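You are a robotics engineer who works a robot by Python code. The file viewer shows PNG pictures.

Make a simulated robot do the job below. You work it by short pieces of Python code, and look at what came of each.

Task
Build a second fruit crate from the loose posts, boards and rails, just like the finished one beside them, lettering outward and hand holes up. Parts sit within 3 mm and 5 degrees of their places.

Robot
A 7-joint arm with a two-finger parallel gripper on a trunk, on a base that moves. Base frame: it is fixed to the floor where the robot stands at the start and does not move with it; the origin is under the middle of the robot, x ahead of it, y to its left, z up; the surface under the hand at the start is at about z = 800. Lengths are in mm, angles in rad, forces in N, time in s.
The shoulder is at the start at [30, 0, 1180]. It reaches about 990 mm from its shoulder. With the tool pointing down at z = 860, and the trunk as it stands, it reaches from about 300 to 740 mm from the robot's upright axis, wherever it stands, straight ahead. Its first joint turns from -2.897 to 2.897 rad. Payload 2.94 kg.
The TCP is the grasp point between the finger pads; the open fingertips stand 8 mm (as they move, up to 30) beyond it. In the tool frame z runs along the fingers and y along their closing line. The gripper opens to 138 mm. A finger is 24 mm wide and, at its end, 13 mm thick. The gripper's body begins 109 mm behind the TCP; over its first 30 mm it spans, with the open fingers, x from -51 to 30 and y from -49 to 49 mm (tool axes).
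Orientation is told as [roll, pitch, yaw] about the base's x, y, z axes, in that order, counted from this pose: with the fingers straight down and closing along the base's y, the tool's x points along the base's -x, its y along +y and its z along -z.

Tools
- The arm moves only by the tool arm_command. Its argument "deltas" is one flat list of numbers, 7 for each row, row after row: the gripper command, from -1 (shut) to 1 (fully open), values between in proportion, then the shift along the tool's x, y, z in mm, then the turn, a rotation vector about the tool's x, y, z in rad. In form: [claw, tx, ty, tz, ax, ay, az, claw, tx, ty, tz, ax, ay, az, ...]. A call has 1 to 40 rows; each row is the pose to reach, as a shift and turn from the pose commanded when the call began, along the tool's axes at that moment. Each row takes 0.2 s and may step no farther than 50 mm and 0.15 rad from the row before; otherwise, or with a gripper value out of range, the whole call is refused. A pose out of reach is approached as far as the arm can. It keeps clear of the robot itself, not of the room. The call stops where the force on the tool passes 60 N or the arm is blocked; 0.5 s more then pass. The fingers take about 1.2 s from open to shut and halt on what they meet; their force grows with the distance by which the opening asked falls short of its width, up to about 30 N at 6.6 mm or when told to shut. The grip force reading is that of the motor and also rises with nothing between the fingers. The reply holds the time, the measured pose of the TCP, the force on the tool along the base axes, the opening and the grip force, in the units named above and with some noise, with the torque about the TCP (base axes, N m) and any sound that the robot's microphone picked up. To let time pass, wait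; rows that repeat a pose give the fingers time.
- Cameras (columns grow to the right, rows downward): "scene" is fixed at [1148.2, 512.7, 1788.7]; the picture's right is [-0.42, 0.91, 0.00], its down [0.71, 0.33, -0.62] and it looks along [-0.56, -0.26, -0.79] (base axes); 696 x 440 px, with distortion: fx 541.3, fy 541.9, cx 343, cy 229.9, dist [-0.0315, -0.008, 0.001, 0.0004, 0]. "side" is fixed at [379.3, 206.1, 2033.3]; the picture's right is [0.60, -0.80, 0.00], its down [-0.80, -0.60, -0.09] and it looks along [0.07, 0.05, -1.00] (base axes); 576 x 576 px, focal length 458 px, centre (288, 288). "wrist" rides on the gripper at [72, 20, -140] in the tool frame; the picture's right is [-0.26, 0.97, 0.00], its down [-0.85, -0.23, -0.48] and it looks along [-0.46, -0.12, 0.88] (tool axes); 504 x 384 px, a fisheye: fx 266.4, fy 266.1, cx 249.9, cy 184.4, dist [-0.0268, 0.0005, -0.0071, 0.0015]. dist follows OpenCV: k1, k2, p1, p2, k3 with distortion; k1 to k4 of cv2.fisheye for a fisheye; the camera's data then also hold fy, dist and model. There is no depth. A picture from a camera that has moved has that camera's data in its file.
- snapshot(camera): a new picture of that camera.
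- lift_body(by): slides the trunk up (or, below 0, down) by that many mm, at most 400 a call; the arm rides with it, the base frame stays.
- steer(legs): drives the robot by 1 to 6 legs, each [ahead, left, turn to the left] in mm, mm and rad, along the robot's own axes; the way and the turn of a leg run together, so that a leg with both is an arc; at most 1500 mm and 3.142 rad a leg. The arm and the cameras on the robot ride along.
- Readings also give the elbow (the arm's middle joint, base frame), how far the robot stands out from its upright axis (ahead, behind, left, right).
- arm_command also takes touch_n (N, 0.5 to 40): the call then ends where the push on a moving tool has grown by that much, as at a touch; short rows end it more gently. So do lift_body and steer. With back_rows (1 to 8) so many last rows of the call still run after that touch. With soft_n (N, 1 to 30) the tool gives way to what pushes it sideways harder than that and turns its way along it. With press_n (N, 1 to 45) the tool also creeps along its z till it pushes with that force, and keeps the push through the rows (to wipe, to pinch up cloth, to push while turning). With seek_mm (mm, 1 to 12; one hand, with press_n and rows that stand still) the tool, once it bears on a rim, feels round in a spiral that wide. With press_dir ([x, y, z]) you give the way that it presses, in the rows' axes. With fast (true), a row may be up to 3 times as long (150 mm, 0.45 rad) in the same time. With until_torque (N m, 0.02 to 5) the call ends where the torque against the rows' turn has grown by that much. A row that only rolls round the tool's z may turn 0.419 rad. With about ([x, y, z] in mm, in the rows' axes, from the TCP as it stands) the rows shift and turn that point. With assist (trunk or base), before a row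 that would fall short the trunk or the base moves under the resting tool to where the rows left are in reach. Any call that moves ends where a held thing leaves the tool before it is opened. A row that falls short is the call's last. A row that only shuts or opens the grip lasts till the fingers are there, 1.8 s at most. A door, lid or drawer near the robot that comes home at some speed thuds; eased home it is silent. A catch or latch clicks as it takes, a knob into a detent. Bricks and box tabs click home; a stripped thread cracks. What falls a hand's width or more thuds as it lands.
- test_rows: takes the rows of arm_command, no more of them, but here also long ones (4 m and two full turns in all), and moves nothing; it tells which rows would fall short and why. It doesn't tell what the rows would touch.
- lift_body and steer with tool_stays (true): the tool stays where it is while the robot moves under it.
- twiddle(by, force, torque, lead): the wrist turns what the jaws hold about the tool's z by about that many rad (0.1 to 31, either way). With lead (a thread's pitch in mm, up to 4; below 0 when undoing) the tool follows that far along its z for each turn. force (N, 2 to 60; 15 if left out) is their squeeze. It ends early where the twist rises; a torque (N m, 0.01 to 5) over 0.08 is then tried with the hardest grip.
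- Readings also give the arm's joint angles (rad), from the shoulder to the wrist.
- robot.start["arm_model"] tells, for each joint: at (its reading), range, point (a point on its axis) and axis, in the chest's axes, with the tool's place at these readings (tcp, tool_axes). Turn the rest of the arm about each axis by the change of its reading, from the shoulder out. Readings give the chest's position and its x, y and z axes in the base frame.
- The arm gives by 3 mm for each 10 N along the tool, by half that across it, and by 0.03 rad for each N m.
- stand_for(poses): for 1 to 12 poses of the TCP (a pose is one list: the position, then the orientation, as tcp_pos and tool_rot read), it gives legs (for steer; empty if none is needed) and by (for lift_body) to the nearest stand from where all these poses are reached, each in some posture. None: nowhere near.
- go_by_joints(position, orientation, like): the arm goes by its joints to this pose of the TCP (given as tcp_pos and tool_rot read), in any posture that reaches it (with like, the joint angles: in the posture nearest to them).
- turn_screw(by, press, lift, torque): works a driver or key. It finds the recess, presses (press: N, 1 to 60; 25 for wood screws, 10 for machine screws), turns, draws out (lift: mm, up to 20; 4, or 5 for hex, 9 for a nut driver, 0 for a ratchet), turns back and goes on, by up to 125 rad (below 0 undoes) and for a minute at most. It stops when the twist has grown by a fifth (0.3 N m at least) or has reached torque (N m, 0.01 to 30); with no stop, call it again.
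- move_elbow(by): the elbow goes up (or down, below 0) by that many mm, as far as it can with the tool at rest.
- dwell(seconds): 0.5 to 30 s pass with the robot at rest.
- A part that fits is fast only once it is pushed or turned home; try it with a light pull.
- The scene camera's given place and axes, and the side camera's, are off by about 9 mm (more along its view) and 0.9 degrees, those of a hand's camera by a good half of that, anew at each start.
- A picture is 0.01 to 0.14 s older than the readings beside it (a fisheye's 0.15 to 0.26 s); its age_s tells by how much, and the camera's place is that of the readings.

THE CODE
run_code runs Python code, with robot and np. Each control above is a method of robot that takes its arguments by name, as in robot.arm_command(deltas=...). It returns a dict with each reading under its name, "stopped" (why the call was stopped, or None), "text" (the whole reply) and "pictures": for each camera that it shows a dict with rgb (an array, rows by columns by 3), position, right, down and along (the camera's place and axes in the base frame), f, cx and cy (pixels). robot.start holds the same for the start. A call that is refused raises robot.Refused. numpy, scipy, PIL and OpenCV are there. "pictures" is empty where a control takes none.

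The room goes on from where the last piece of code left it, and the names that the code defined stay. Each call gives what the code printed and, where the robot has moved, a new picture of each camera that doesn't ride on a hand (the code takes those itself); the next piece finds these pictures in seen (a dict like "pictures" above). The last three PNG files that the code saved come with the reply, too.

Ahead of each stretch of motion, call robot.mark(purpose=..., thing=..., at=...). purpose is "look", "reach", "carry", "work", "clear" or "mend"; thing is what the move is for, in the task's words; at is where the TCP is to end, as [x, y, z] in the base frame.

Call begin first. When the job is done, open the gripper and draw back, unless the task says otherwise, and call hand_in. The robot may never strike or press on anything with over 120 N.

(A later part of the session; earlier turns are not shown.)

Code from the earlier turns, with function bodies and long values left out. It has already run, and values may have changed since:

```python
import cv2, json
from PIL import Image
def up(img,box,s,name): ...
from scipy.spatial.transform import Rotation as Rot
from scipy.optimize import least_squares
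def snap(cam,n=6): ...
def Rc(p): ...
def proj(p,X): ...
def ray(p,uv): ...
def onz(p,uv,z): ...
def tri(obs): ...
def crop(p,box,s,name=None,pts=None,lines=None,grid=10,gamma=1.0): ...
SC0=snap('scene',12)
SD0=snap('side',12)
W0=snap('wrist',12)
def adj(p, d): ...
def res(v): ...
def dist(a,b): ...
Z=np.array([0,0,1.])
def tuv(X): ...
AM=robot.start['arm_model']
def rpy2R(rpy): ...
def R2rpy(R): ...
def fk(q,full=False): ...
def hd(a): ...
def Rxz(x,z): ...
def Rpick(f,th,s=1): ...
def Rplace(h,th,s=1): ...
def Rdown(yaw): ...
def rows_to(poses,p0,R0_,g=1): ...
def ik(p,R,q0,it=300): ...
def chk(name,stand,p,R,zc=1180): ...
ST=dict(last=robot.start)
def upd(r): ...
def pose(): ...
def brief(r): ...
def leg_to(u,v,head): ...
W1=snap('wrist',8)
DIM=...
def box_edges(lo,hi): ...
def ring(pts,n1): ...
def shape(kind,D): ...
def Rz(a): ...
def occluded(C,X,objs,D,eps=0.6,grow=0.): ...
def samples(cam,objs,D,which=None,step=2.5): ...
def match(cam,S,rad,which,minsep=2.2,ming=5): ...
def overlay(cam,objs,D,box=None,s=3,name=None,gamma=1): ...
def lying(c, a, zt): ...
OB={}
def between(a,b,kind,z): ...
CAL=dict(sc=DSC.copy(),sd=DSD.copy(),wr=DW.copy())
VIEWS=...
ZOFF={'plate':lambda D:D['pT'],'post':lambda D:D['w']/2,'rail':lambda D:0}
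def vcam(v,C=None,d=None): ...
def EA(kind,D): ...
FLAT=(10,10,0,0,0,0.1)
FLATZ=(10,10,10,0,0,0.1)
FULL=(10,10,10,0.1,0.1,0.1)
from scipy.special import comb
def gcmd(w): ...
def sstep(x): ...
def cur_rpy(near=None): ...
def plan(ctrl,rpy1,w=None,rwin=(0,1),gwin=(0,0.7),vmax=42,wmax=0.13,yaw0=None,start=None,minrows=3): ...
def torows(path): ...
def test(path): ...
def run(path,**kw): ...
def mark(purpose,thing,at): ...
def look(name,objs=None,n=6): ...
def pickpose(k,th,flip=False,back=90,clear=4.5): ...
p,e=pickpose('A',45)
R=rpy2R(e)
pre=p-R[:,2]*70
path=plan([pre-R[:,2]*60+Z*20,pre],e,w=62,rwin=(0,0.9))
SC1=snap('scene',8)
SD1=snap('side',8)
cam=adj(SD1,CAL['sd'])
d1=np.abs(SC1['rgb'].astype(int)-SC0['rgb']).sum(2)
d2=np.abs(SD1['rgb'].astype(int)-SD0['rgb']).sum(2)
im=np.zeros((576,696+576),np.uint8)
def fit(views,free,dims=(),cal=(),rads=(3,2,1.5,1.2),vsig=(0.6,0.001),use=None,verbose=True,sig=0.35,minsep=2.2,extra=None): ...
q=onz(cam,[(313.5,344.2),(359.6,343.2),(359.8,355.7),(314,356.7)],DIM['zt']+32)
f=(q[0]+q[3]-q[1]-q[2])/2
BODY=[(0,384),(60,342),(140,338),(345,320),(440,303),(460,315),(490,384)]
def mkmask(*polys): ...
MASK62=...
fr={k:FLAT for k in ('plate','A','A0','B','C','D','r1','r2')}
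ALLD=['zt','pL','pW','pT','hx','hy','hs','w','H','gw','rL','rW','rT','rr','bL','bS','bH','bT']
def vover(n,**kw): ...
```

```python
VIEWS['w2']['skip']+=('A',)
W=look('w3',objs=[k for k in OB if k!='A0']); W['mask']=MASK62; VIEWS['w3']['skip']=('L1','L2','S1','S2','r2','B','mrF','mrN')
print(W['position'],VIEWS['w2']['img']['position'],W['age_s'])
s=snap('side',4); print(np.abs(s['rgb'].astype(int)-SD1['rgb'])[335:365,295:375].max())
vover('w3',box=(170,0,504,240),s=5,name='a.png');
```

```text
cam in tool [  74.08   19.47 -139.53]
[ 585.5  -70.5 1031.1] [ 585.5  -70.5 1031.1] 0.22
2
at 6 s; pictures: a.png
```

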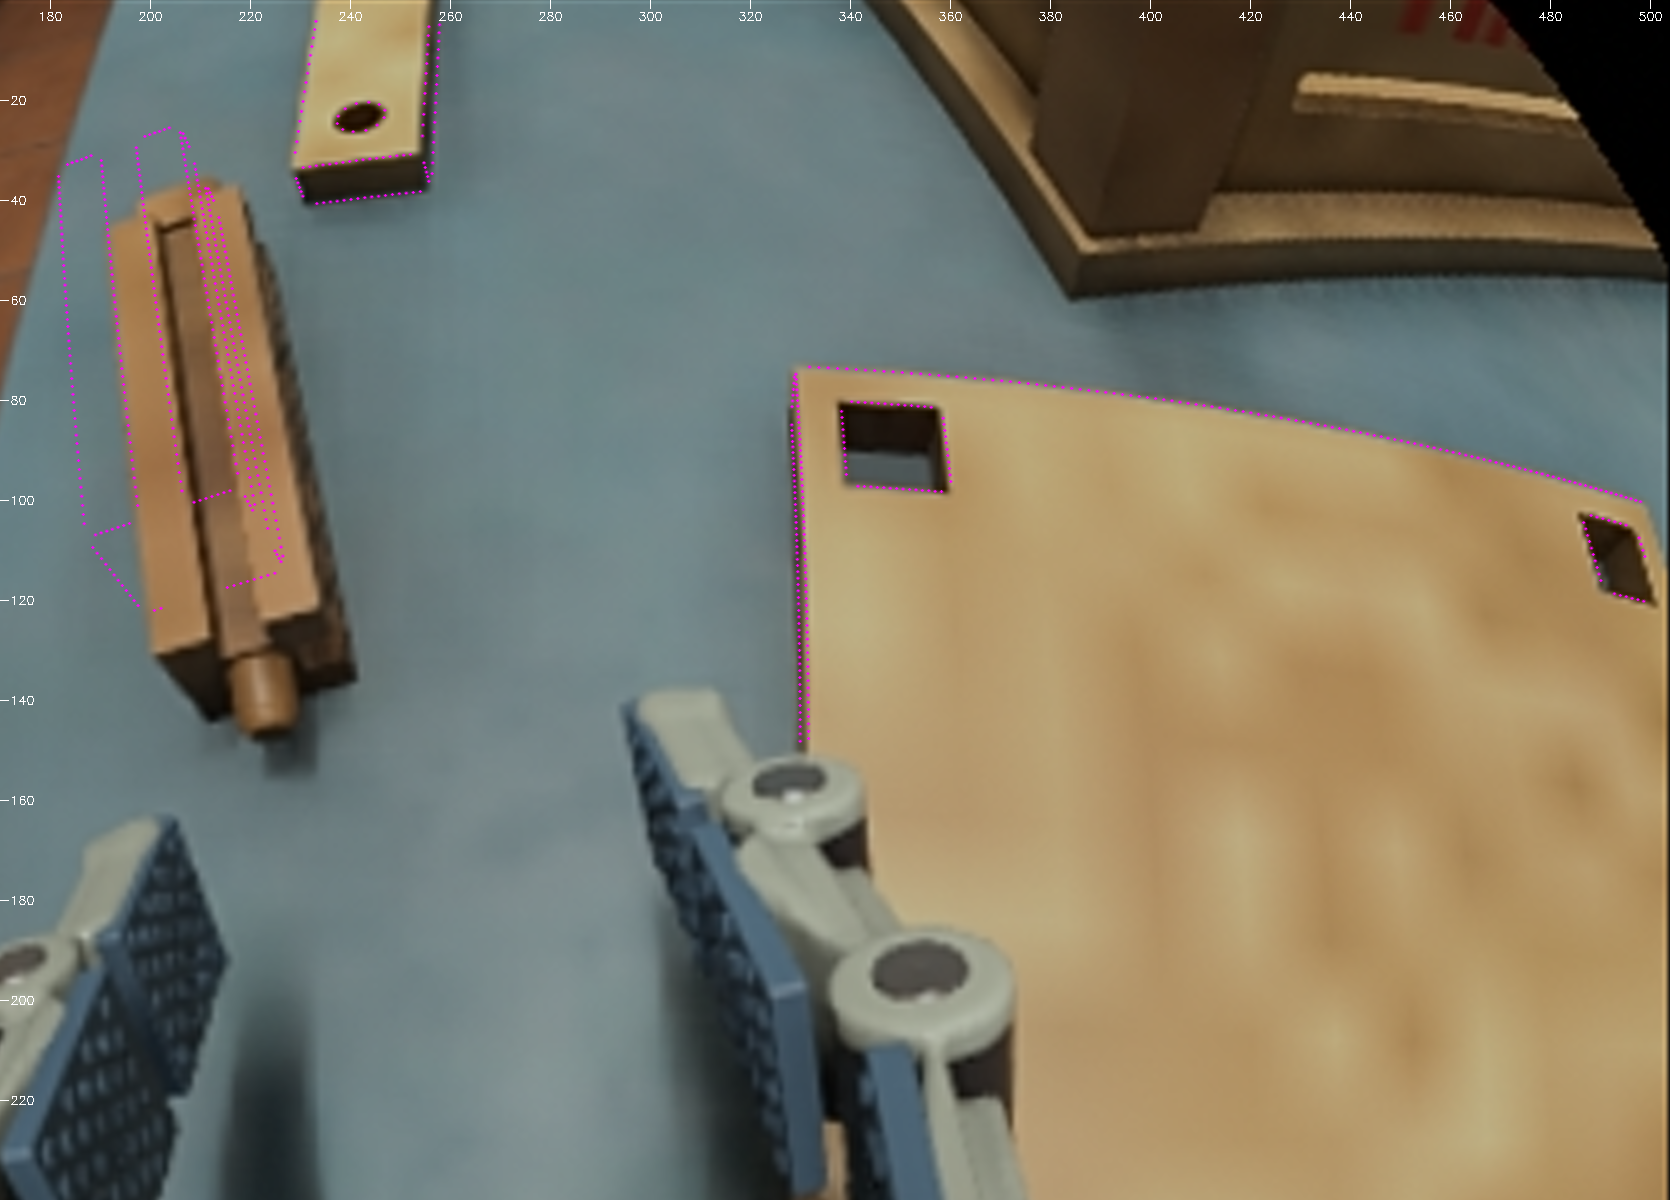

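```python
r=upd(robot.dwell(seconds=0.6)); print(r['text'])
W=look('w3',objs=[k for k in OB if k!='A0']); W['mask']=MASK62; VIEWS['w3']['skip']=('L1','L2','S1','S2','r2','B','mrF','mrN')
print(W['position'],VIEWS['w2']['img']['position'],W['age_s'])
s=snap('side',4); print(np.abs(s['rgb'].astype(int)-SD1['rgb'])[335:365,295:375].max())
vover('w3',box=(130,0,464,240),s=5,name='a.png');
```

```text
t: 6.7
tcp_pos: [541.5, -45.5, 880.3]
tool_rot: [-0.002, 0.788, -0.919]
ft_force: [1.0, -0.2, 1.1]
mean force: [-0.12, 0.03, -0.03]
ft_torque: [0.0, -0.01, 0.03]
width: 61.4
finger_force: 0.1
joint angles: [0.571, 0.806, -0.044, 2.087, 0.646, 1.0, 0.176]
elbow: [543.1, -167.7, 1401.9]
trunk travel left (down, up): [-400.0, 54.0]
robot x, y, heading: [235.3, -141.1, 0.434]
stands out: [410.0, 283.0, 283.0, 289.0]
chest position: [236.3, -141.8, 1179.8]
chest axes: [[0.9065, 0.4222, 0.0], [-0.4222, 0.9065, 0.0], [0.0, 0.0, 1.0]]
cam in tool [  74.14   19.54 -139.48]
[ 585.5  -70.5 1031.2] [ 585.5  -70.5 1031.1] 0.222
134
at 7 s; pictures: scene, side, a.png
```

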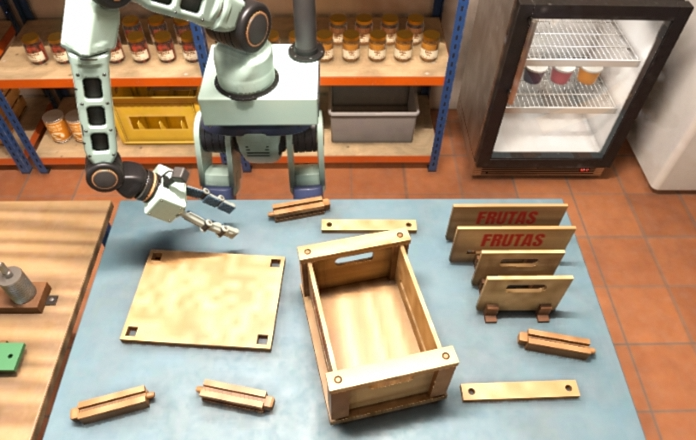

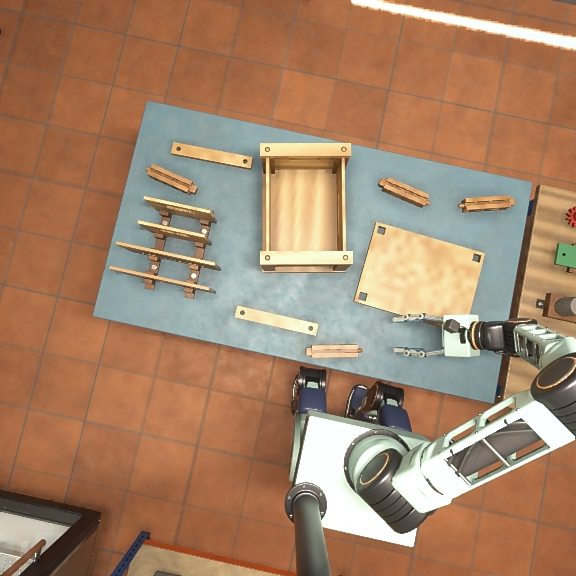

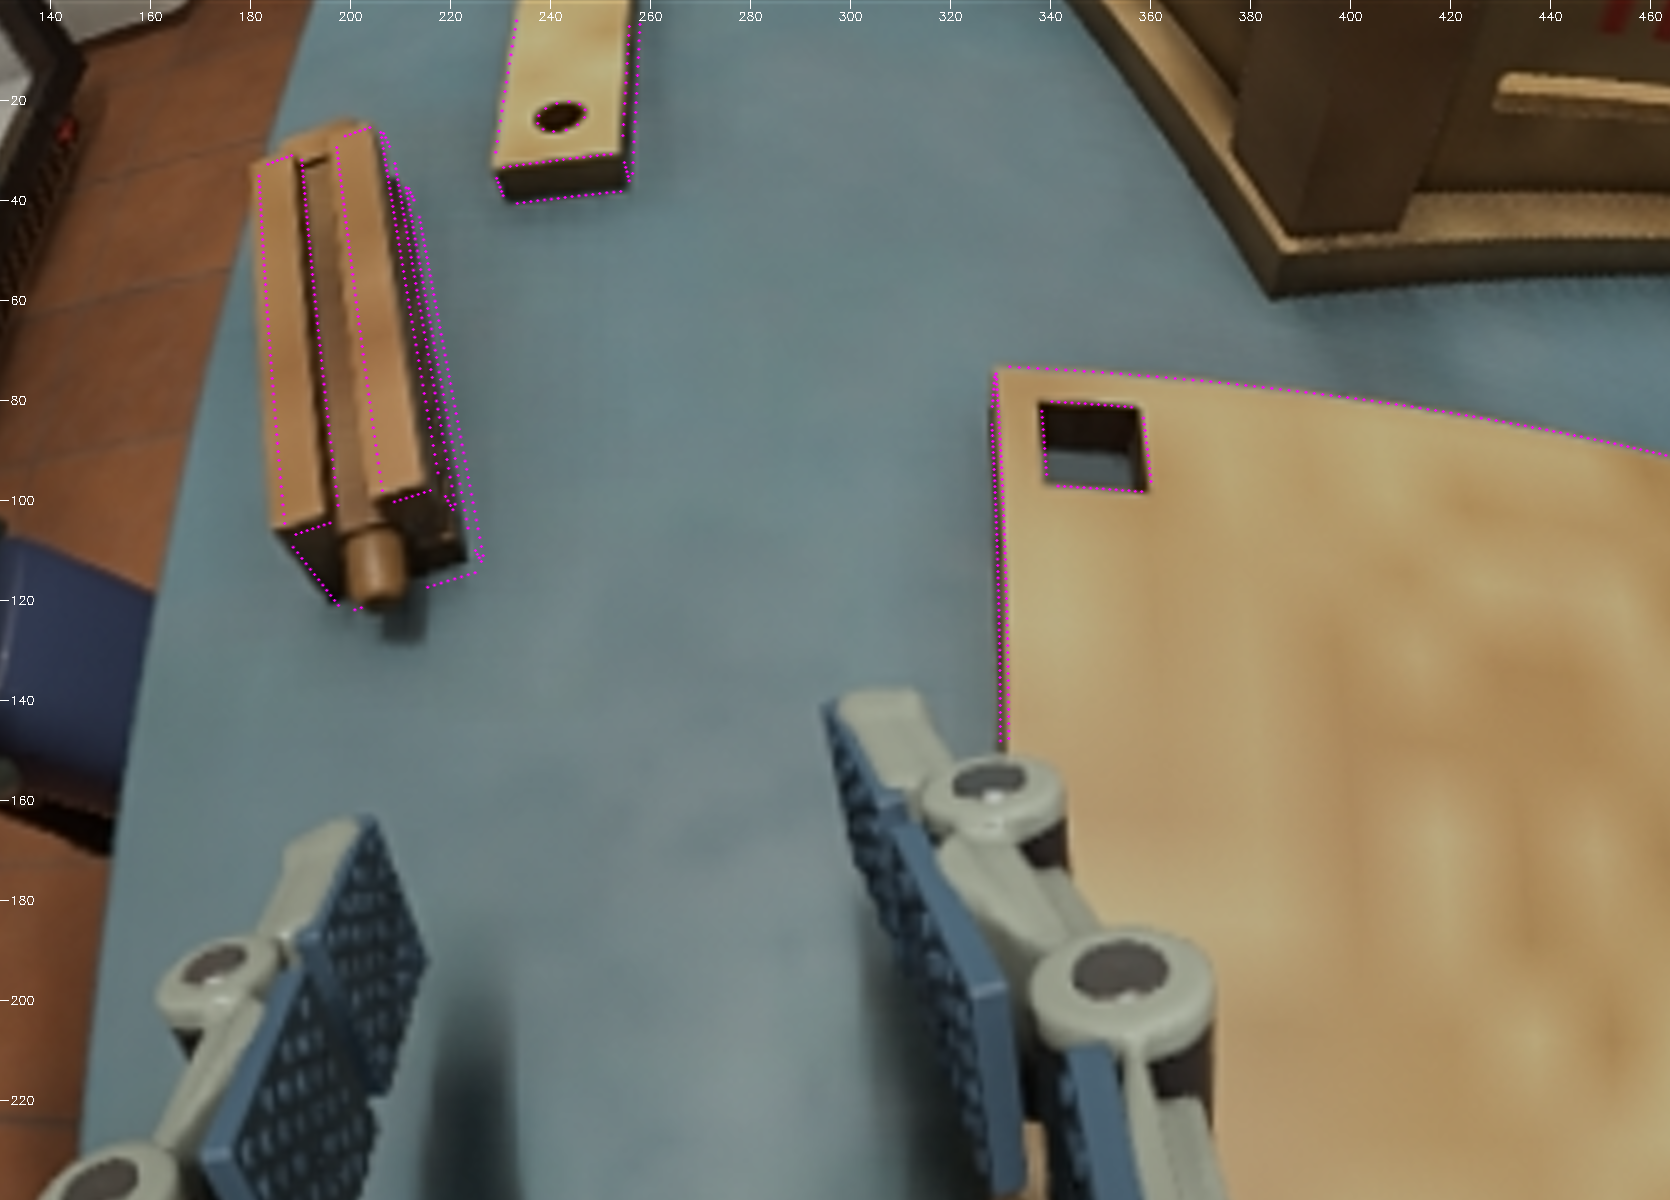

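```python
for n in ('sc1','sd1','w2'): del VIEWS[n]
VIEWS['sc1']=dict(img=snap('scene',8),cal='sc',objs=['A']); VIEWS['sd1']=dict(img=snap('side',8),cal='sd',objs=['A'])
OB['A']['p']=OB['A']['p']+np.array([-2.5,1,0])
fit(['sc1','sd1','w3'],{'A':FLAT},rads=(3,2,1.5))
fit(list(VIEWS),fr,dims=ALLD,cal=['sc','sd','wr'],rads=(1.5,1.2))
RCT=Rc(W0)@np.array(AM['tool_axes']).T   # cam axes in tool frame (rows)
PCT=np.array([73.7,20.2,-139.5])
def tool_of(W):
    R=Rc(W).T@RCT; return W['position']-R@PCT,R
def toolcam(W):
    c=dict(W); c['position']=PCT.copy(); c['right'],c['down'],c['along']=RCT; return adj(c,CAL['wr'])
def ony(c,uv,y):
    d=ray(c,uv); return c['position']+d*((y-c['position'][1])/d[:,1])[:,None]
def onx(c,uv,x):
    d=ray(c,uv); return c['position']+d*((x-c['position'][0])/d[:,0])[:,None]
tc=toolcam(W); print(tc['position'])
a=crop(W,(160,150,240,275),8); b=crop(W,(280,125,360,250),8); Image.fromarray(np.hstack([a,b])).save('a.png')
a=crop(W1,(100,180,180,305),8); b=crop(W1,(350,125,450,250),8); Image.fromarray(np.hstack([a,b])).save('b.png')
for n in ('w0','w1','w3'): 
    p,R=tool_of(VIEWS[n]['img']); print(p-VIEWS[n]['img']['tcp'][0],R2rpy(R)-R2rpy(VIEWS[n]['img']['tcp'][1]))
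```

```text
sc1 A 148 0.27 
sd1 A 60 0.17 
w3 A 127 0.14|plate 114 0.08|r1 54 0.10 [ 0.42 -0.06 -0.34 -0.59  0.65 -0.29]
A [367.37 113.22 814.62] yaw 127.95 z-axis [0.6149, -0.7886, 0.0] +- [0.15 0.16 1.86]
sc0 A0 154 0.24|B 135 0.12|C 152 0.23|D 92 0.16|L1 104 0.12|L2 114 0.12|S1 85 0.07|S2 111 0.19|mrF 167 0.24|mrN 145 0.21|plate 263 0.14|r1 113 0.20|r2 169 0.17 
sd0 A0 58 0.11|B 63 0.10|C 66 0.16|D 92 0.12|L1 48 0.09|L2 122 0.13|S1 95 0.09|S2 90 0.14|mrF 72 0.06|mrN 73 0.06|plate 128 0.08|r1 98 0.08|r2 63 0.11 
w0 A0 174 0.11|C 59 0.14|D 29 0.13|mrF 10 0.09|mrN 43 0.07|plate 230 0.13|r1 139 0.08 [-0.58 -0.39 -0.62 -0.03 -0.42  0.36]
w1 A0 39 0.32|C 161 0.20|D 123 0.20|mrF 60 0.08|mrN 90 0.12|plate 222 0.12|r1 4 0.85 [ 0.38  0.28  1.06  0.47 -0.41 -0.26]
w3 A 127 0.12|plate 114 0.09|r1 53 0.10 [ 0.21 -0.01 -0.39 -0.51  0.56 -0.2 ]
sc1 A 147 0.23 
sd1 A 60 0.18 
sc [ -0.78 -15.17  10.65  10.05  11.86   5.41] +- [1.89 1.61 3.15 0.6  1.42 1.58]
sd [ 0.07  0.88  0.66 -8.82  4.34 -3.74] +- [1.36 1.71 3.45 1.21 0.9  1.99]
wr [  0.19  -2.31   2.82  -2.55 -10.14  -3.75] +- [1.17 0.81 1.74 0.92 1.03 1.88]
{'zt': (799.43, 1.51), 'pL': (303.37, 0.77), 'pW': (223.67, 0.59), 'pT': (17.42, 0.16), 'hx': (185.54, 0.47), 'hy': (265.58, 0.66), 'hs': (20.67, 0.1), 'w': (31.61, 0.1), 'H': (119.31, 0.32), 'gw': (9.14, 0.11), 'rL': (221.47, 0.57), 'rW': (32.08, 0.13), 'rT': (13.38, 0.12), 'rr': (6.44, 0.06), 'bL': (246.92, 0.73), 'bS': (166.73, 0.55), 'bH': (117.0, 0.6), 'bT': (7.95, 0.16)}
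plate [698.24  -0.22 816.85] yaw 20.72 z-axis [0.0, 0.0, 1.0] +- [0.78 1.18 2.07]
A [367.08 112.7  815.24] yaw 128.01 z-axis [0.6157, -0.788, 0.0] +- [0.83 1.11 2.62]
A0 [453.92  64.82 815.24] yaw 127.15 z-axis [0.6039, -0.797, 0.0] +- [0.73 1.09 2.7 ]
B [519.77 636.43 815.24] yaw -77.18 z-axis [-0.2219, 0.9751, 0.0] +- [1.31 1.65 3.48]
C [1007.22  -71.47  815.24] yaw -48.92 z-axis [-0.6571, 0.7538, 0.0] +- [1.36 1.56 3.02]
D [847.15 224.14 815.24] yaw 103.32 z-axis [0.2303, -0.9731, 0.0] +- [1.06 1.27 3.03]
r1 [375.09 235.45 799.43] yaw 114.26 z-axis [0.0, 0.0, 1.0] +- [0.85 1.12 2.31]
r2 [627.78 649.21 799.43] yaw 116.11 z-axis [0.0, 0.0, 1.0] +- [1.34 1.67 2.47]
mrN [537.5  265.58 937.98] yaw 127.24 z-axis [0.0, 0.0, 1.0] +- [0.77 1.1  1.55 2.41]
mrF [748.09 426.55 937.87] yaw 127.32 z-axis [0.0, 0.0, 1.0] +- [1.1  1.35 1.56 2.37]
L1 [284.46 521.72 807.45] yaw 114.90 z-axis [0.0088, 0.0012, 1.0] +- [1.44 1.57 1.63 4.48 6.35 3.35]
L2 [342.37 547.72 807.79] yaw 114.77 z-axis [-0.003, -0.0046, 1.0] +- [1.28 1.56 1.61 3.48 3.67 2.7 ]
S1 [398.28 573.8  808.36] yaw 114.83 z-axis [-0.0004, -0.0035, 1.0] +- [1.27 1.59 1.61 4.31 3.82 3.09]
S2 [454.16 599.86 808.38] yaw 114.83 z-axis [0.0025, -0.0049, 1.0] +- [1.28 1.61 1.59 4.22 3.47 3.16]
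[  74.31   20.57 -135.92]
[-0.28  0.71  0.21] [-0. -0.  0.]
[-0.28  0.01  0.58] [ 0. -0. -0.]
[-0.94 -0.07  0.37] [-0.  0. -0.]
at 7 s; pictures: a.png, b.png
```

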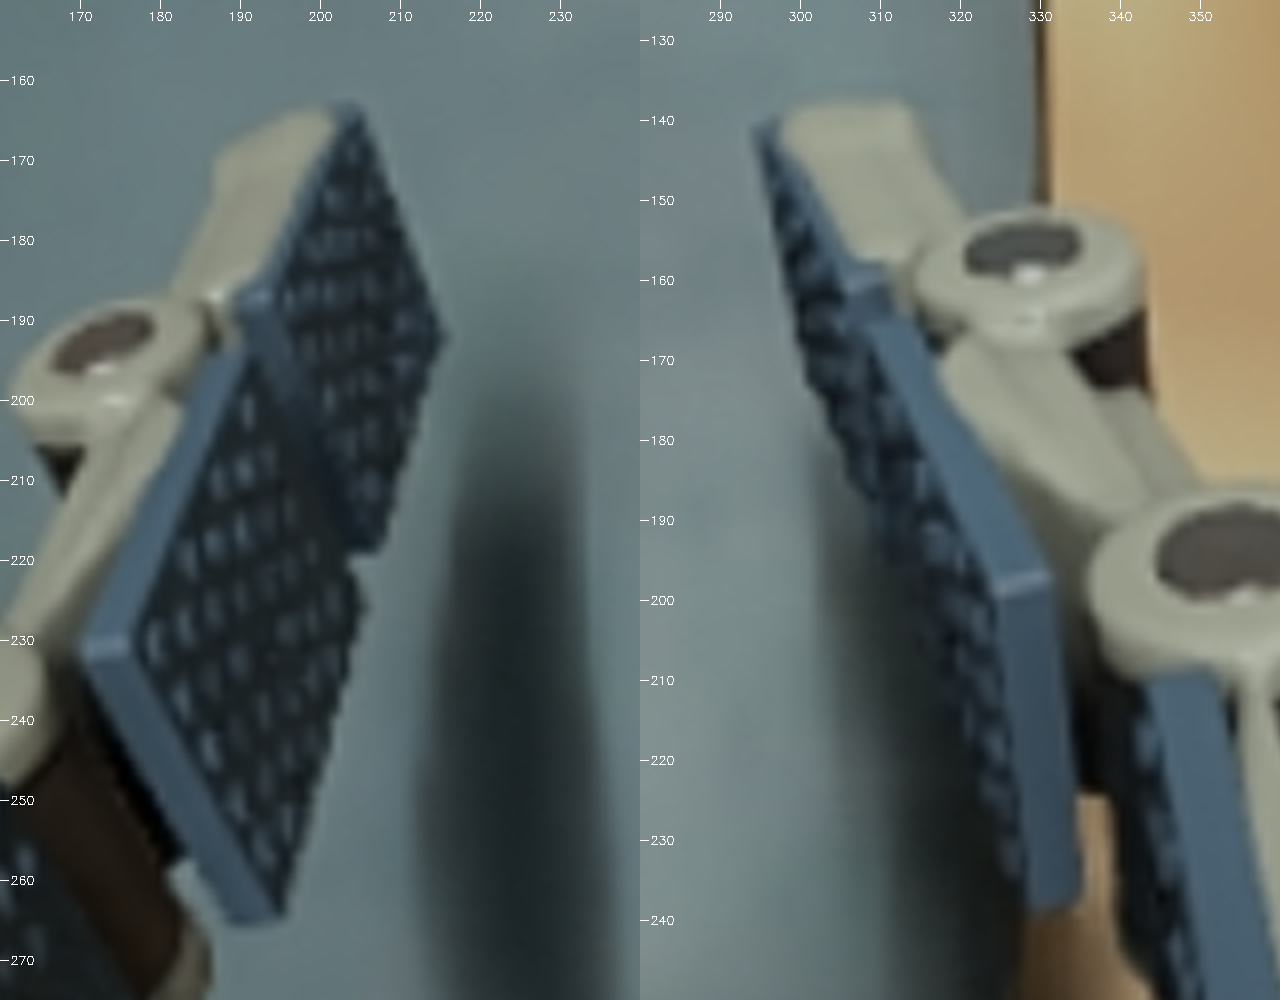

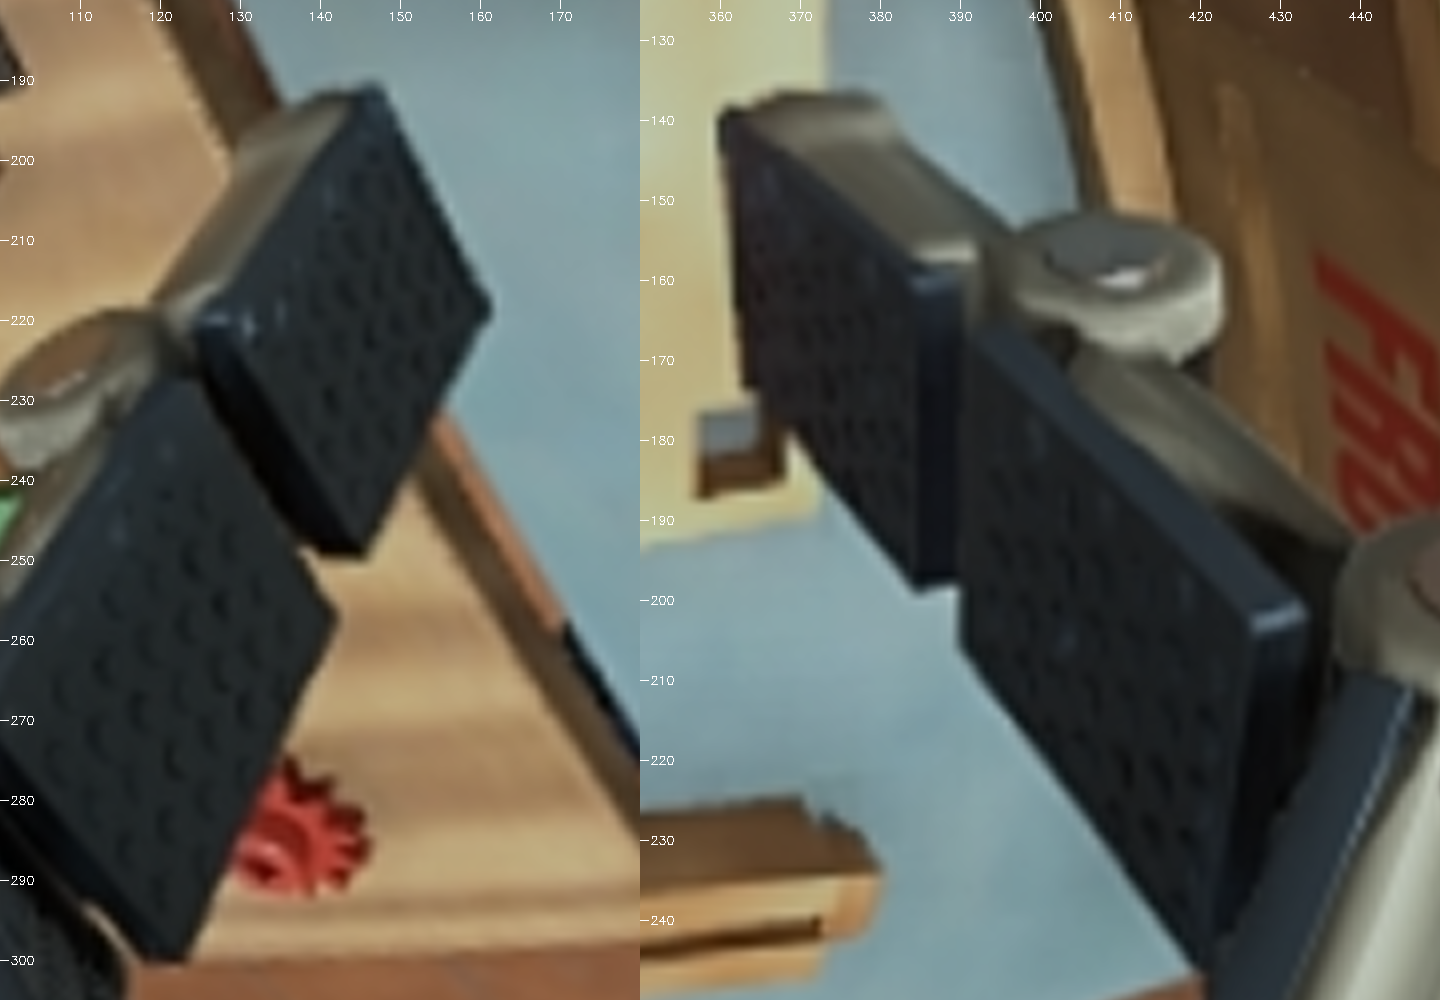

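```python
FP=[ # width, level, sy, sx, uv
(61.4,0,-1,1,(204.5,163.2)),(61.4,0,-1,-1,(216.2,192.2)),(61.4,1,-1,1,(193.8,187.3)),(61.4,1,-1,-1,(207.3,219)),(61.4,2,-1,1,(176,231)),(61.4,2,-1,-1,(195.6,265.3)),
(61.4,0,1,1,(294,141)),(61.4,0,1,-1,(300.5,172)),(61.4,1,1,1,(306,161.5)),(61.4,2,1,1,(324.5,199.5)),(61.4,2,1,-1,(328.5,239)),
(137.8,0,-1,1,(147.3,190.5)),(137.8,0,-1,-1,(161.7,219)),(137.8,1,-1,1,(128.5,219.5)),(137.8,1,-1,-1,(145.7,250)),(137.8,2,-1,-1,(123,300.5)),
(137.8,0,1,1,(359.7,138.7)),(137.8,0,1,-1,(362.8,173.3)),(137.8,1,1,1,(384,160.5)),(137.8,1,1,-1,(384.3,199)),(137.8,2,1,1,(426.5,203.5)),(137.8,2,1,-1,(421,248))]
for w_,l,sy,sx,uv in FP: print(w_,l,sy,sx,ony(tc,[uv],sy*w_/2)[0])
def tcam0():
    c=dict(W0); c['position']=PCT.copy(); c['right'],c['down'],c['along']=RCT; return c
TC0=tcam0()
def fres(v):
    c=adj(TC0,v[:6]); r=[]
    for w_,l,sy,sx,uv in FP:
        z=(v[6] if w_<100 else v[7])-[0,v[8],v[9]][l]
        r+=list((proj(c,[sx*v[10],sy*(w_/2+v[11]),z])[0]-uv)/0.4)
    return np.r_[r,(v[7]-8)/1.0,v[11]/0.5,v[:3]/5,v[3:6]/0.01]
s=least_squares(fres,np.r_[CAL['wr'],28,8,25,60,12,0],x_scale=[1,1,1,.001,.001,.001,1,1,1,1,1,1])
print(s.cost,s.x[:6]*[1,1,1,1e3,1e3,1e3],s.x[6:],np.sqrt(np.diag(np.linalg.inv(s.jac.T@s.jac)))[:6]*[1,1,1,1e3,1e3,1e3],adj(TC0,s.x[:6])['position'])
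```

```text
61.4 0 -1 1 [ 11.7  -30.7   29.97]
61.4 0 -1 -1 [-13.27 -30.7   31.71]
61.4 1 -1 1 [ 12.75 -30.7   -5.94]
61.4 1 -1 -1 [-10.15 -30.7   -5.97]
61.4 2 -1 1 [ 13.56 -30.7  -46.95]
61.4 2 -1 -1 [ -9.33 -30.7  -46.22]
61.4 0 1 1 [18.74 30.7  11.3 ]
61.4 0 1 -1 [-2.28 30.7  11.35]
61.4 1 1 1 [ 25.99  30.7  -34.84]
61.4 2 1 1 [ 29.07  30.7  -69.87]
61.4 2 1 -1 [ 11.06  30.7  -67.82]
137.8 0 -1 1 [ 11.71 -68.9    8.86]
137.8 0 -1 -1 [-12.25 -68.9    8.88]
137.8 1 -1 1 [ 11.89 -68.9  -24.59]
137.8 1 -1 -1 [-10.8  -68.9  -25.52]
137.8 2 -1 -1 [ -9.98 -68.9  -65.72]
137.8 0 1 1 [14.21 68.9   3.62]
137.8 0 1 -1 [-8.92 68.9   3.4 ]
137.8 1 1 1 [ 15.17  68.9  -30.14]
137.8 1 1 -1 [ -7.1   68.9  -29.93]
137.8 2 1 1 [ 16.03  68.9  -69.45]
137.8 2 1 -1 [ -5.18  68.9  -70.67]
98.42626733650644 [-1.45  2.55 -0.41 21.19 -6.97 -7.33] [29.26  8.06 35.12 76.89 11.59  2.02] [0.31 0.59 0.99 2.2  1.93 0.97] [  72.1    18.26 -141.07]
at 7 s; pictures: none, as the robot has not moved
```

```python
def fres(v,prior):
    c=adj(TC0,v[:6]); r=[]
    for w_,l,sy,sx,uv in FP:
        k=int(w_>100); z=v[6+k]-[0,v[8],v[9]][l]
        r+=list((proj(c,[sx*v[10],sy*(w_/2+v[11+k]+v[13+k]*l),z])[0]-uv)/0.4)
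    return np.r_[r,(v[7]-8)/5.0,v[11:15]/5,(v[:6]-prior[0])/prior[1]]
for prior in [(np.zeros(6),np.array([5,5,5,.01,.01,.01])),(CAL['wr'],np.array([1.2,0.8,1.7,.001,.001,.002]))]:
    s=least_squares(fres,np.r_[CAL['wr'],28,8,35,75,12,0,0,0,0],args=(prior,),x_scale=[1,1,1,.001,.001,.001]+[1]*9)
    print(s.cost,s.x[:6]*[1,1,1,1e3,1e3,1e3],s.x[6:],np.sqrt(np.diag(np.linalg.inv(s.jac.T@s.jac)))[:6]*[1,1,1,1e3,1e3,1e3],adj(TC0,s.x[:6])['position'])
    print((s.fun[:44]*0.4).reshape(-1,2).T)
```

```text
30.00774361578213 [-1.04 -1.78  0.56 -6.21 -8.51 -3.42] [27.34  6.66 32.83 73.21 11.77  0.65  1.    1.16  1.14] [0.33 2.12 4.58 4.25 2.04 1.09] [  75.22   19.53 -138.16]
[[ 0.38 -0.55  0.39  0.45 -0.07 -0.49  0.49  0.4  -0.97 -0.38  0.64  0.16 -0.1  -0.62  0.37  0.1   0.06 -0.2   0.21  0.25  0.56 -1.07]
 [ 0.22 -0.28 -0.16 -0.09 -0.18  0.43  0.23  0.02 -0.8  -0.49  0.76  0.14 -0.44  0.24 -0.13  0.4   0.62 -0.35  0.43  0.32  0.17 -1.03]]
30.310511195578865 [-0.82 -2.24  2.89 -2.79 -9.98 -3.68] [29.52  8.83 32.93 73.31 11.7   0.59  0.83  1.12  1.02] [0.15 0.75 1.68 0.97 0.89 0.8 ] [  74.49   19.56 -135.89]
[[ 0.49 -0.49  0.43  0.45 -0.14 -0.6   0.57  0.48 -0.97 -0.5   0.6   0.27 -0.07 -0.57  0.35 -0.02  0.09 -0.12  0.16  0.29  0.47 -1.04]
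 [ 0.3  -0.27 -0.12 -0.06 -0.24  0.45  0.3   0.01 -0.77 -0.56  0.77  0.16 -0.46  0.24 -0.11  0.47  0.6  -0.43  0.4   0.31  0.12 -0.94]]
at 7 s; pictures: none, as the robot has not moved
```

```python
FCAM=adj(TC0,s.x[:6]); FREF=np.array([[0,0,10.],[0,40,0],[0,-40,0]]); FUV=proj(FCAM,FREF)
def fextra(C,D,O,cams):
    e=proj(adj(TC0,C['wr']),FREF)-FUV
    return np.r_[e[0,0]/0.25,e[0,1]/0.8,((e[1,1]-e[2,1]))/0.3,(D['zt']-800)/2]
fit(list(VIEWS),fr,dims=ALLD,cal=['sc','sd','wr'],rads=(1.5,1.2),extra=fextra,verbose=False)
print(CAL['wr']*[1,1,1,1e3,1e3,1e3],DIM['zt'],OB['A']['p'],OB['plate']['p'])
def sync():
    W=robot.snapshot(camera='wrist')['pictures']['wrist']; ST['pose']=tool_of(W)
def upd(r):
    if 'tcp_pos' in r: ST['last']=r; sync()
    return r
def pose(): return ST['pose'][0].copy(),ST['pose'][1].copy()
def cur_rpy(near=None):
    e=R2rpy(ST['pose'][1])
    if near is not None: e[2]+=2*np.pi*np.round((near-e[2])/(2*np.pi))
    return e
def look(name,objs=None,n=6,mask=None,skip=()):
    W=snap('wrist',n); W['tcp']=tool_of(W); W['read']=(ST['last']['tcp_pos'],ST['last']['tool_rot']); W['width']=ST['last']['width']
    if mask is not None: W['mask']=mask
    VIEWS[name]=dict(img=W,cal='wr',d=np.zeros(6),objs=[k for k in LIVE] if objs is None else objs,skip=skip); return W
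LIVE=[k for k in OB if k!='A0']
sync()
p,e=pickpose('A',45,clear=4); R=rpy2R(e); print(p,e)
path=plan([p-R[:,2]*75+Z*5,p-R[:,2]*45,p],e,rwin=(0,0.5),vmax=30)
path+=[(p,R,62),(p,R,0),(p,R,0)]
if test(path):
    mark('reach','near post',p); run(path)
    W=look('w4'); vover('w4',name='a.png')
```

```text
[ -0.76  -2.14   1.92  -2.53 -10.24  -3.12] 800.232678969191 [366.73 112.03 816.04] [697.9   -1.13 817.66]
[422.1   41.07 833.93] [ 0.    0.79 -0.91]
11 rows: every row is in reach
{'stopped': None, 't': 9.7, 'tcp_pos': [422.5, 41.4, 835.7], 'tool_rot': [0.008, 0.778, -0.904], 'ft_force': [0.4, -0.2, -0.4], 'ft_torque': [0.02, 0.01, -0.01], 'width': 32.3, 'finger_force': 29.5, 'joint angles': [0.567, 0.906, 0.187, 2.417, 0.981, 0.559, -0.094]}
['mean force: [-0.06, -0.12, 0.07]', "joints allow a turn about the tool's z of: [3.316, -4.887]"]
off [ 1.3  -0.76  0.74] [-0.97 -7.89 -2.41]
at 10 s; pictures: scene, side, a.png
```

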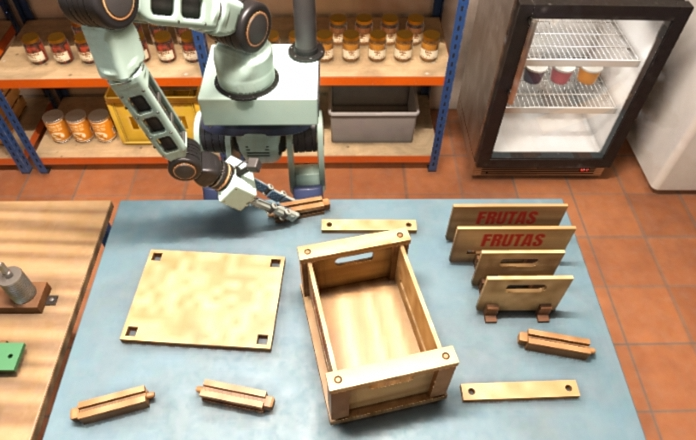

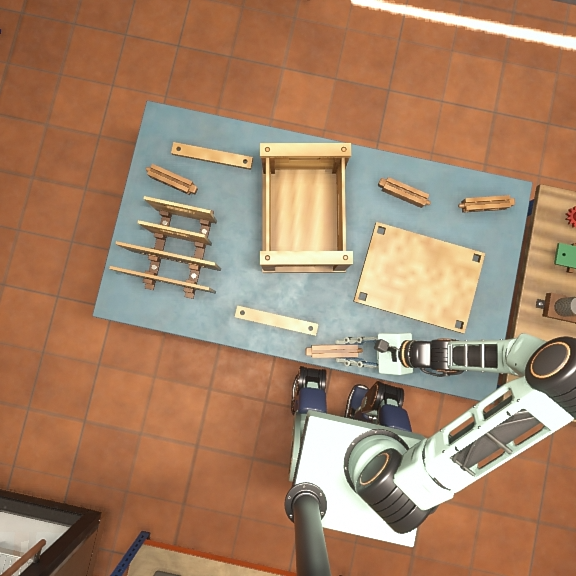

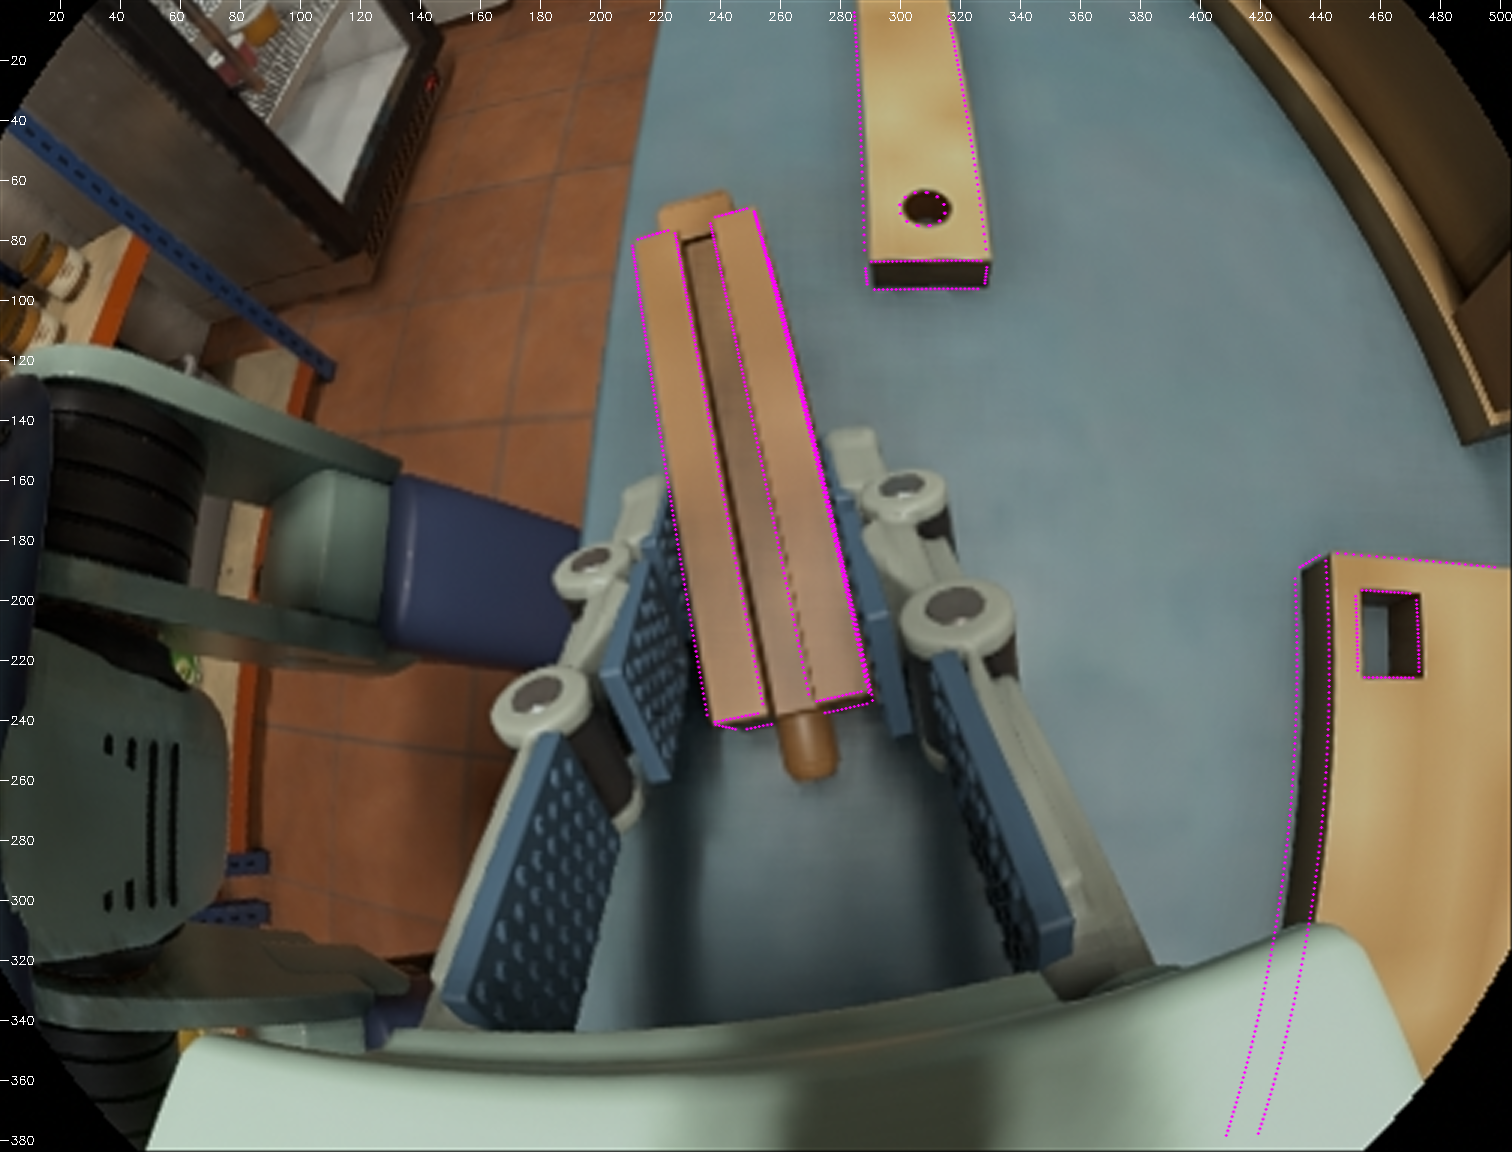

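```python
MASK32=mkmask([(221,158),(216,180),(200,222),(222,262),(206,284),(194,345),(140,345),(160,236),(182,186),(204,160)],[(278,142),(294,140),(296,155),(318,156),(320,194),(342,200),(342,230),(386,325),(336,330),(296,246),(294,210)])
W['mask']=MASK32
OB['A1']=dict(OB['A'])
for n in ('sc1','sd1','w3'): VIEWS[n]['objs']=['A1' if k=='A' else k for k in VIEWS[n]['objs']]
VIEWS['w4']['skip']=('L1','L2','S1','S2','r2','B','mrF','mrN')
fr['A1']=FLAT
fit(['w4'],{'A':FLAT},vsig=(1.5,0.003))
fit(list(VIEWS),fr,dims=ALLD,cal=['sc','sd','wr'],rads=(1.5,1.2),extra=fextra)
vover('w4',box=(190,40,350,270),s=6,name='a.png');
def vtool(n):
    c=vcam(VIEWS[n]); t=adj(TC0,CAL['wr']); R=Rc(c).T@Rc(t); return c['position']-R@t['position'],R
def inhand(k,n):
    p,R=vtool(n); return R.T@(OB[k]['p']-p),R.T@OB[k]['R']
HP,HR=inhand('A','w4'); print(HP,HR.round(4).tolist())
```

```text
w4 A 236 0.21|plate 125 0.16|r1 100 0.22 [-1.03 -0.2   0.93 -0.85 -0.31  0.07]
A [366.48 111.72 816.04] yaw 128.07 z-axis [0.6167, -0.7872, 0.0] +- [0.13 0.15 1.74]
sc0 A0 154 0.27|B 135 0.13|C 152 0.25|D 92 0.15|L1 104 0.12|L2 114 0.12|S1 85 0.07|S2 111 0.19|mrF 167 0.26|mrN 142 0.22|plate 264 0.16|r1 113 0.21|r2 169 0.19 
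sd0 A0 58 0.06|B 63 0.09|C 66 0.17|D 92 0.11|L1 48 0.09|L2 122 0.12|S1 95 0.09|S2 90 0.14|mrF 72 0.06|mrN 73 0.04|plate 128 0.09|r1 98 0.09|r2 63 0.11 
w0 A0 174 0.11|C 58 0.13|D 29 0.13|mrF 10 0.08|mrN 43 0.07|plate 230 0.14|r1 139 0.08 [-0.28 -0.16 -0.54 -0.08 -0.37  0.33]
w1 A0 39 0.26|C 161 0.22|D 122 0.21|mrF 60 0.08|mrN 89 0.11|plate 221 0.12|r1 4 0.86 [ 0.45  0.13  0.88  0.53 -0.36 -0.32]
w3 A1 126 0.12|plate 114 0.08|r1 53 0.09 [ 0.58  0.16 -0.68 -0.39  0.9   0.02]
sc1 A1 148 0.25 
sd1 A1 60 0.17 
w4 A 235 0.15|plate 125 0.13|r1 99 0.17 [-0.56  0.04  0.4  -0.25 -0.34 -0.09]
extra [-0.1  -0.35 -0.06  0.15]
sc [ -2.21 -15.91  11.1   10.    12.34   5.92] +- [1.49 0.94 2.28 0.59 1.19 1.23]
sd [ 0.87  1.16  0.77 -8.85  4.39 -3.08] +- [1.22 1.53 2.12 1.19 0.89 1.55]
wr [ -0.78  -2.01   2.45  -2.45 -10.19  -3.12] +- [0.21 0.41 0.78 0.85 0.89 1.45]
{'zt': (800.3, 0.84), 'pL': (303.01, 0.59), 'pW': (223.26, 0.46), 'pT': (17.32, 0.13), 'hx': (185.46, 0.37), 'hy': (265.47, 0.51), 'hs': (20.79, 0.08), 'w': (31.56, 0.09), 'H': (119.25, 0.26), 'gw': (9.35, 0.08), 'rL': (221.35, 0.46), 'rW': (31.92, 0.11), 'rT': (13.34, 0.11), 'rr': (6.5, 0.05), 'bL': (246.72, 0.63), 'bS': (166.6, 0.48), 'bH': (116.89, 0.57), 'bT': (7.95, 0.16)}
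plate [698.13  -1.12 817.62] yaw 20.69 z-axis [0.0, 0.0, 1.0] +- [0.58 0.48 1.61]
A [367.05 111.61 816.08] yaw 128.11 z-axis [0.6172, -0.7868, 0.0] +- [0.48 0.53 2.06]
A0 [454.02  64.02 816.08] yaw 127.13 z-axis [0.6037, -0.7972, 0.0] +- [0.42 0.45 2.4 ]
B [520.2  635.16 816.08] yaw -77.20 z-axis [-0.2215, 0.9752, 0.0] +- [1.01 1.32 3.25]
C [1006.78  -72.52  816.08] yaw -48.96 z-axis [-0.6566, 0.7542, 0.0] +- [1.12 0.86 2.74]
D [847.04 223.   816.08] yaw 103.27 z-axis [0.2296, -0.9733, 0.0] +- [0.88 0.78 2.76]
r1 [375.36 234.63 800.3 ] yaw 114.24 z-axis [0.0, 0.0, 1.0] +- [0.53 0.66 1.78]
r2 [628.12 647.88 800.3 ] yaw 116.07 z-axis [0.0, 0.0, 1.0] +- [1.06 1.34 2.14]
mrN [537.66 264.58 938.75] yaw 127.19 z-axis [0.0, 0.0, 1.0] +- [0.54 0.66 0.76 2.03]
mrF [748.21 425.3  938.66] yaw 127.29 z-axis [0.0, 0.0, 1.0] +- [0.89 0.98 0.79 2.01]
L1 [285.   520.71 808.33] yaw 114.86 z-axis [0.0088, 0.0011, 1.0] +- [1.14 1.24 1.05 4.47 6.35 3.1 ]
L2 [342.87 546.65 808.67] yaw 114.73 z-axis [-0.003, -0.0046, 1.0] +- [0.96 1.24 1.01 3.48 3.66 2.39]
S1 [398.75 572.66 809.24] yaw 114.79 z-axis [-0.0003, -0.0035, 1.0] +- [0.97 1.27 1.02 4.31 3.81 2.82]
S2 [454.6  598.67 809.26] yaw 114.79 z-axis [0.0025, -0.005, 1.0] +- [0.99 1.3  0.99 4.22 3.46 2.9 ]
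A1 [367.3  111.99 816.08] yaw 127.95 z-axis [0.6149, -0.7886, 0.0] +- [0.49 0.56 2.32]
[51.65 -0.19 76.8 ] [[-0.0004, 0.703, -0.7112], [1.0, 0.0053, 0.0047], [0.0071, -0.7112, -0.703]]
at 10 s; pictures: a.png
```

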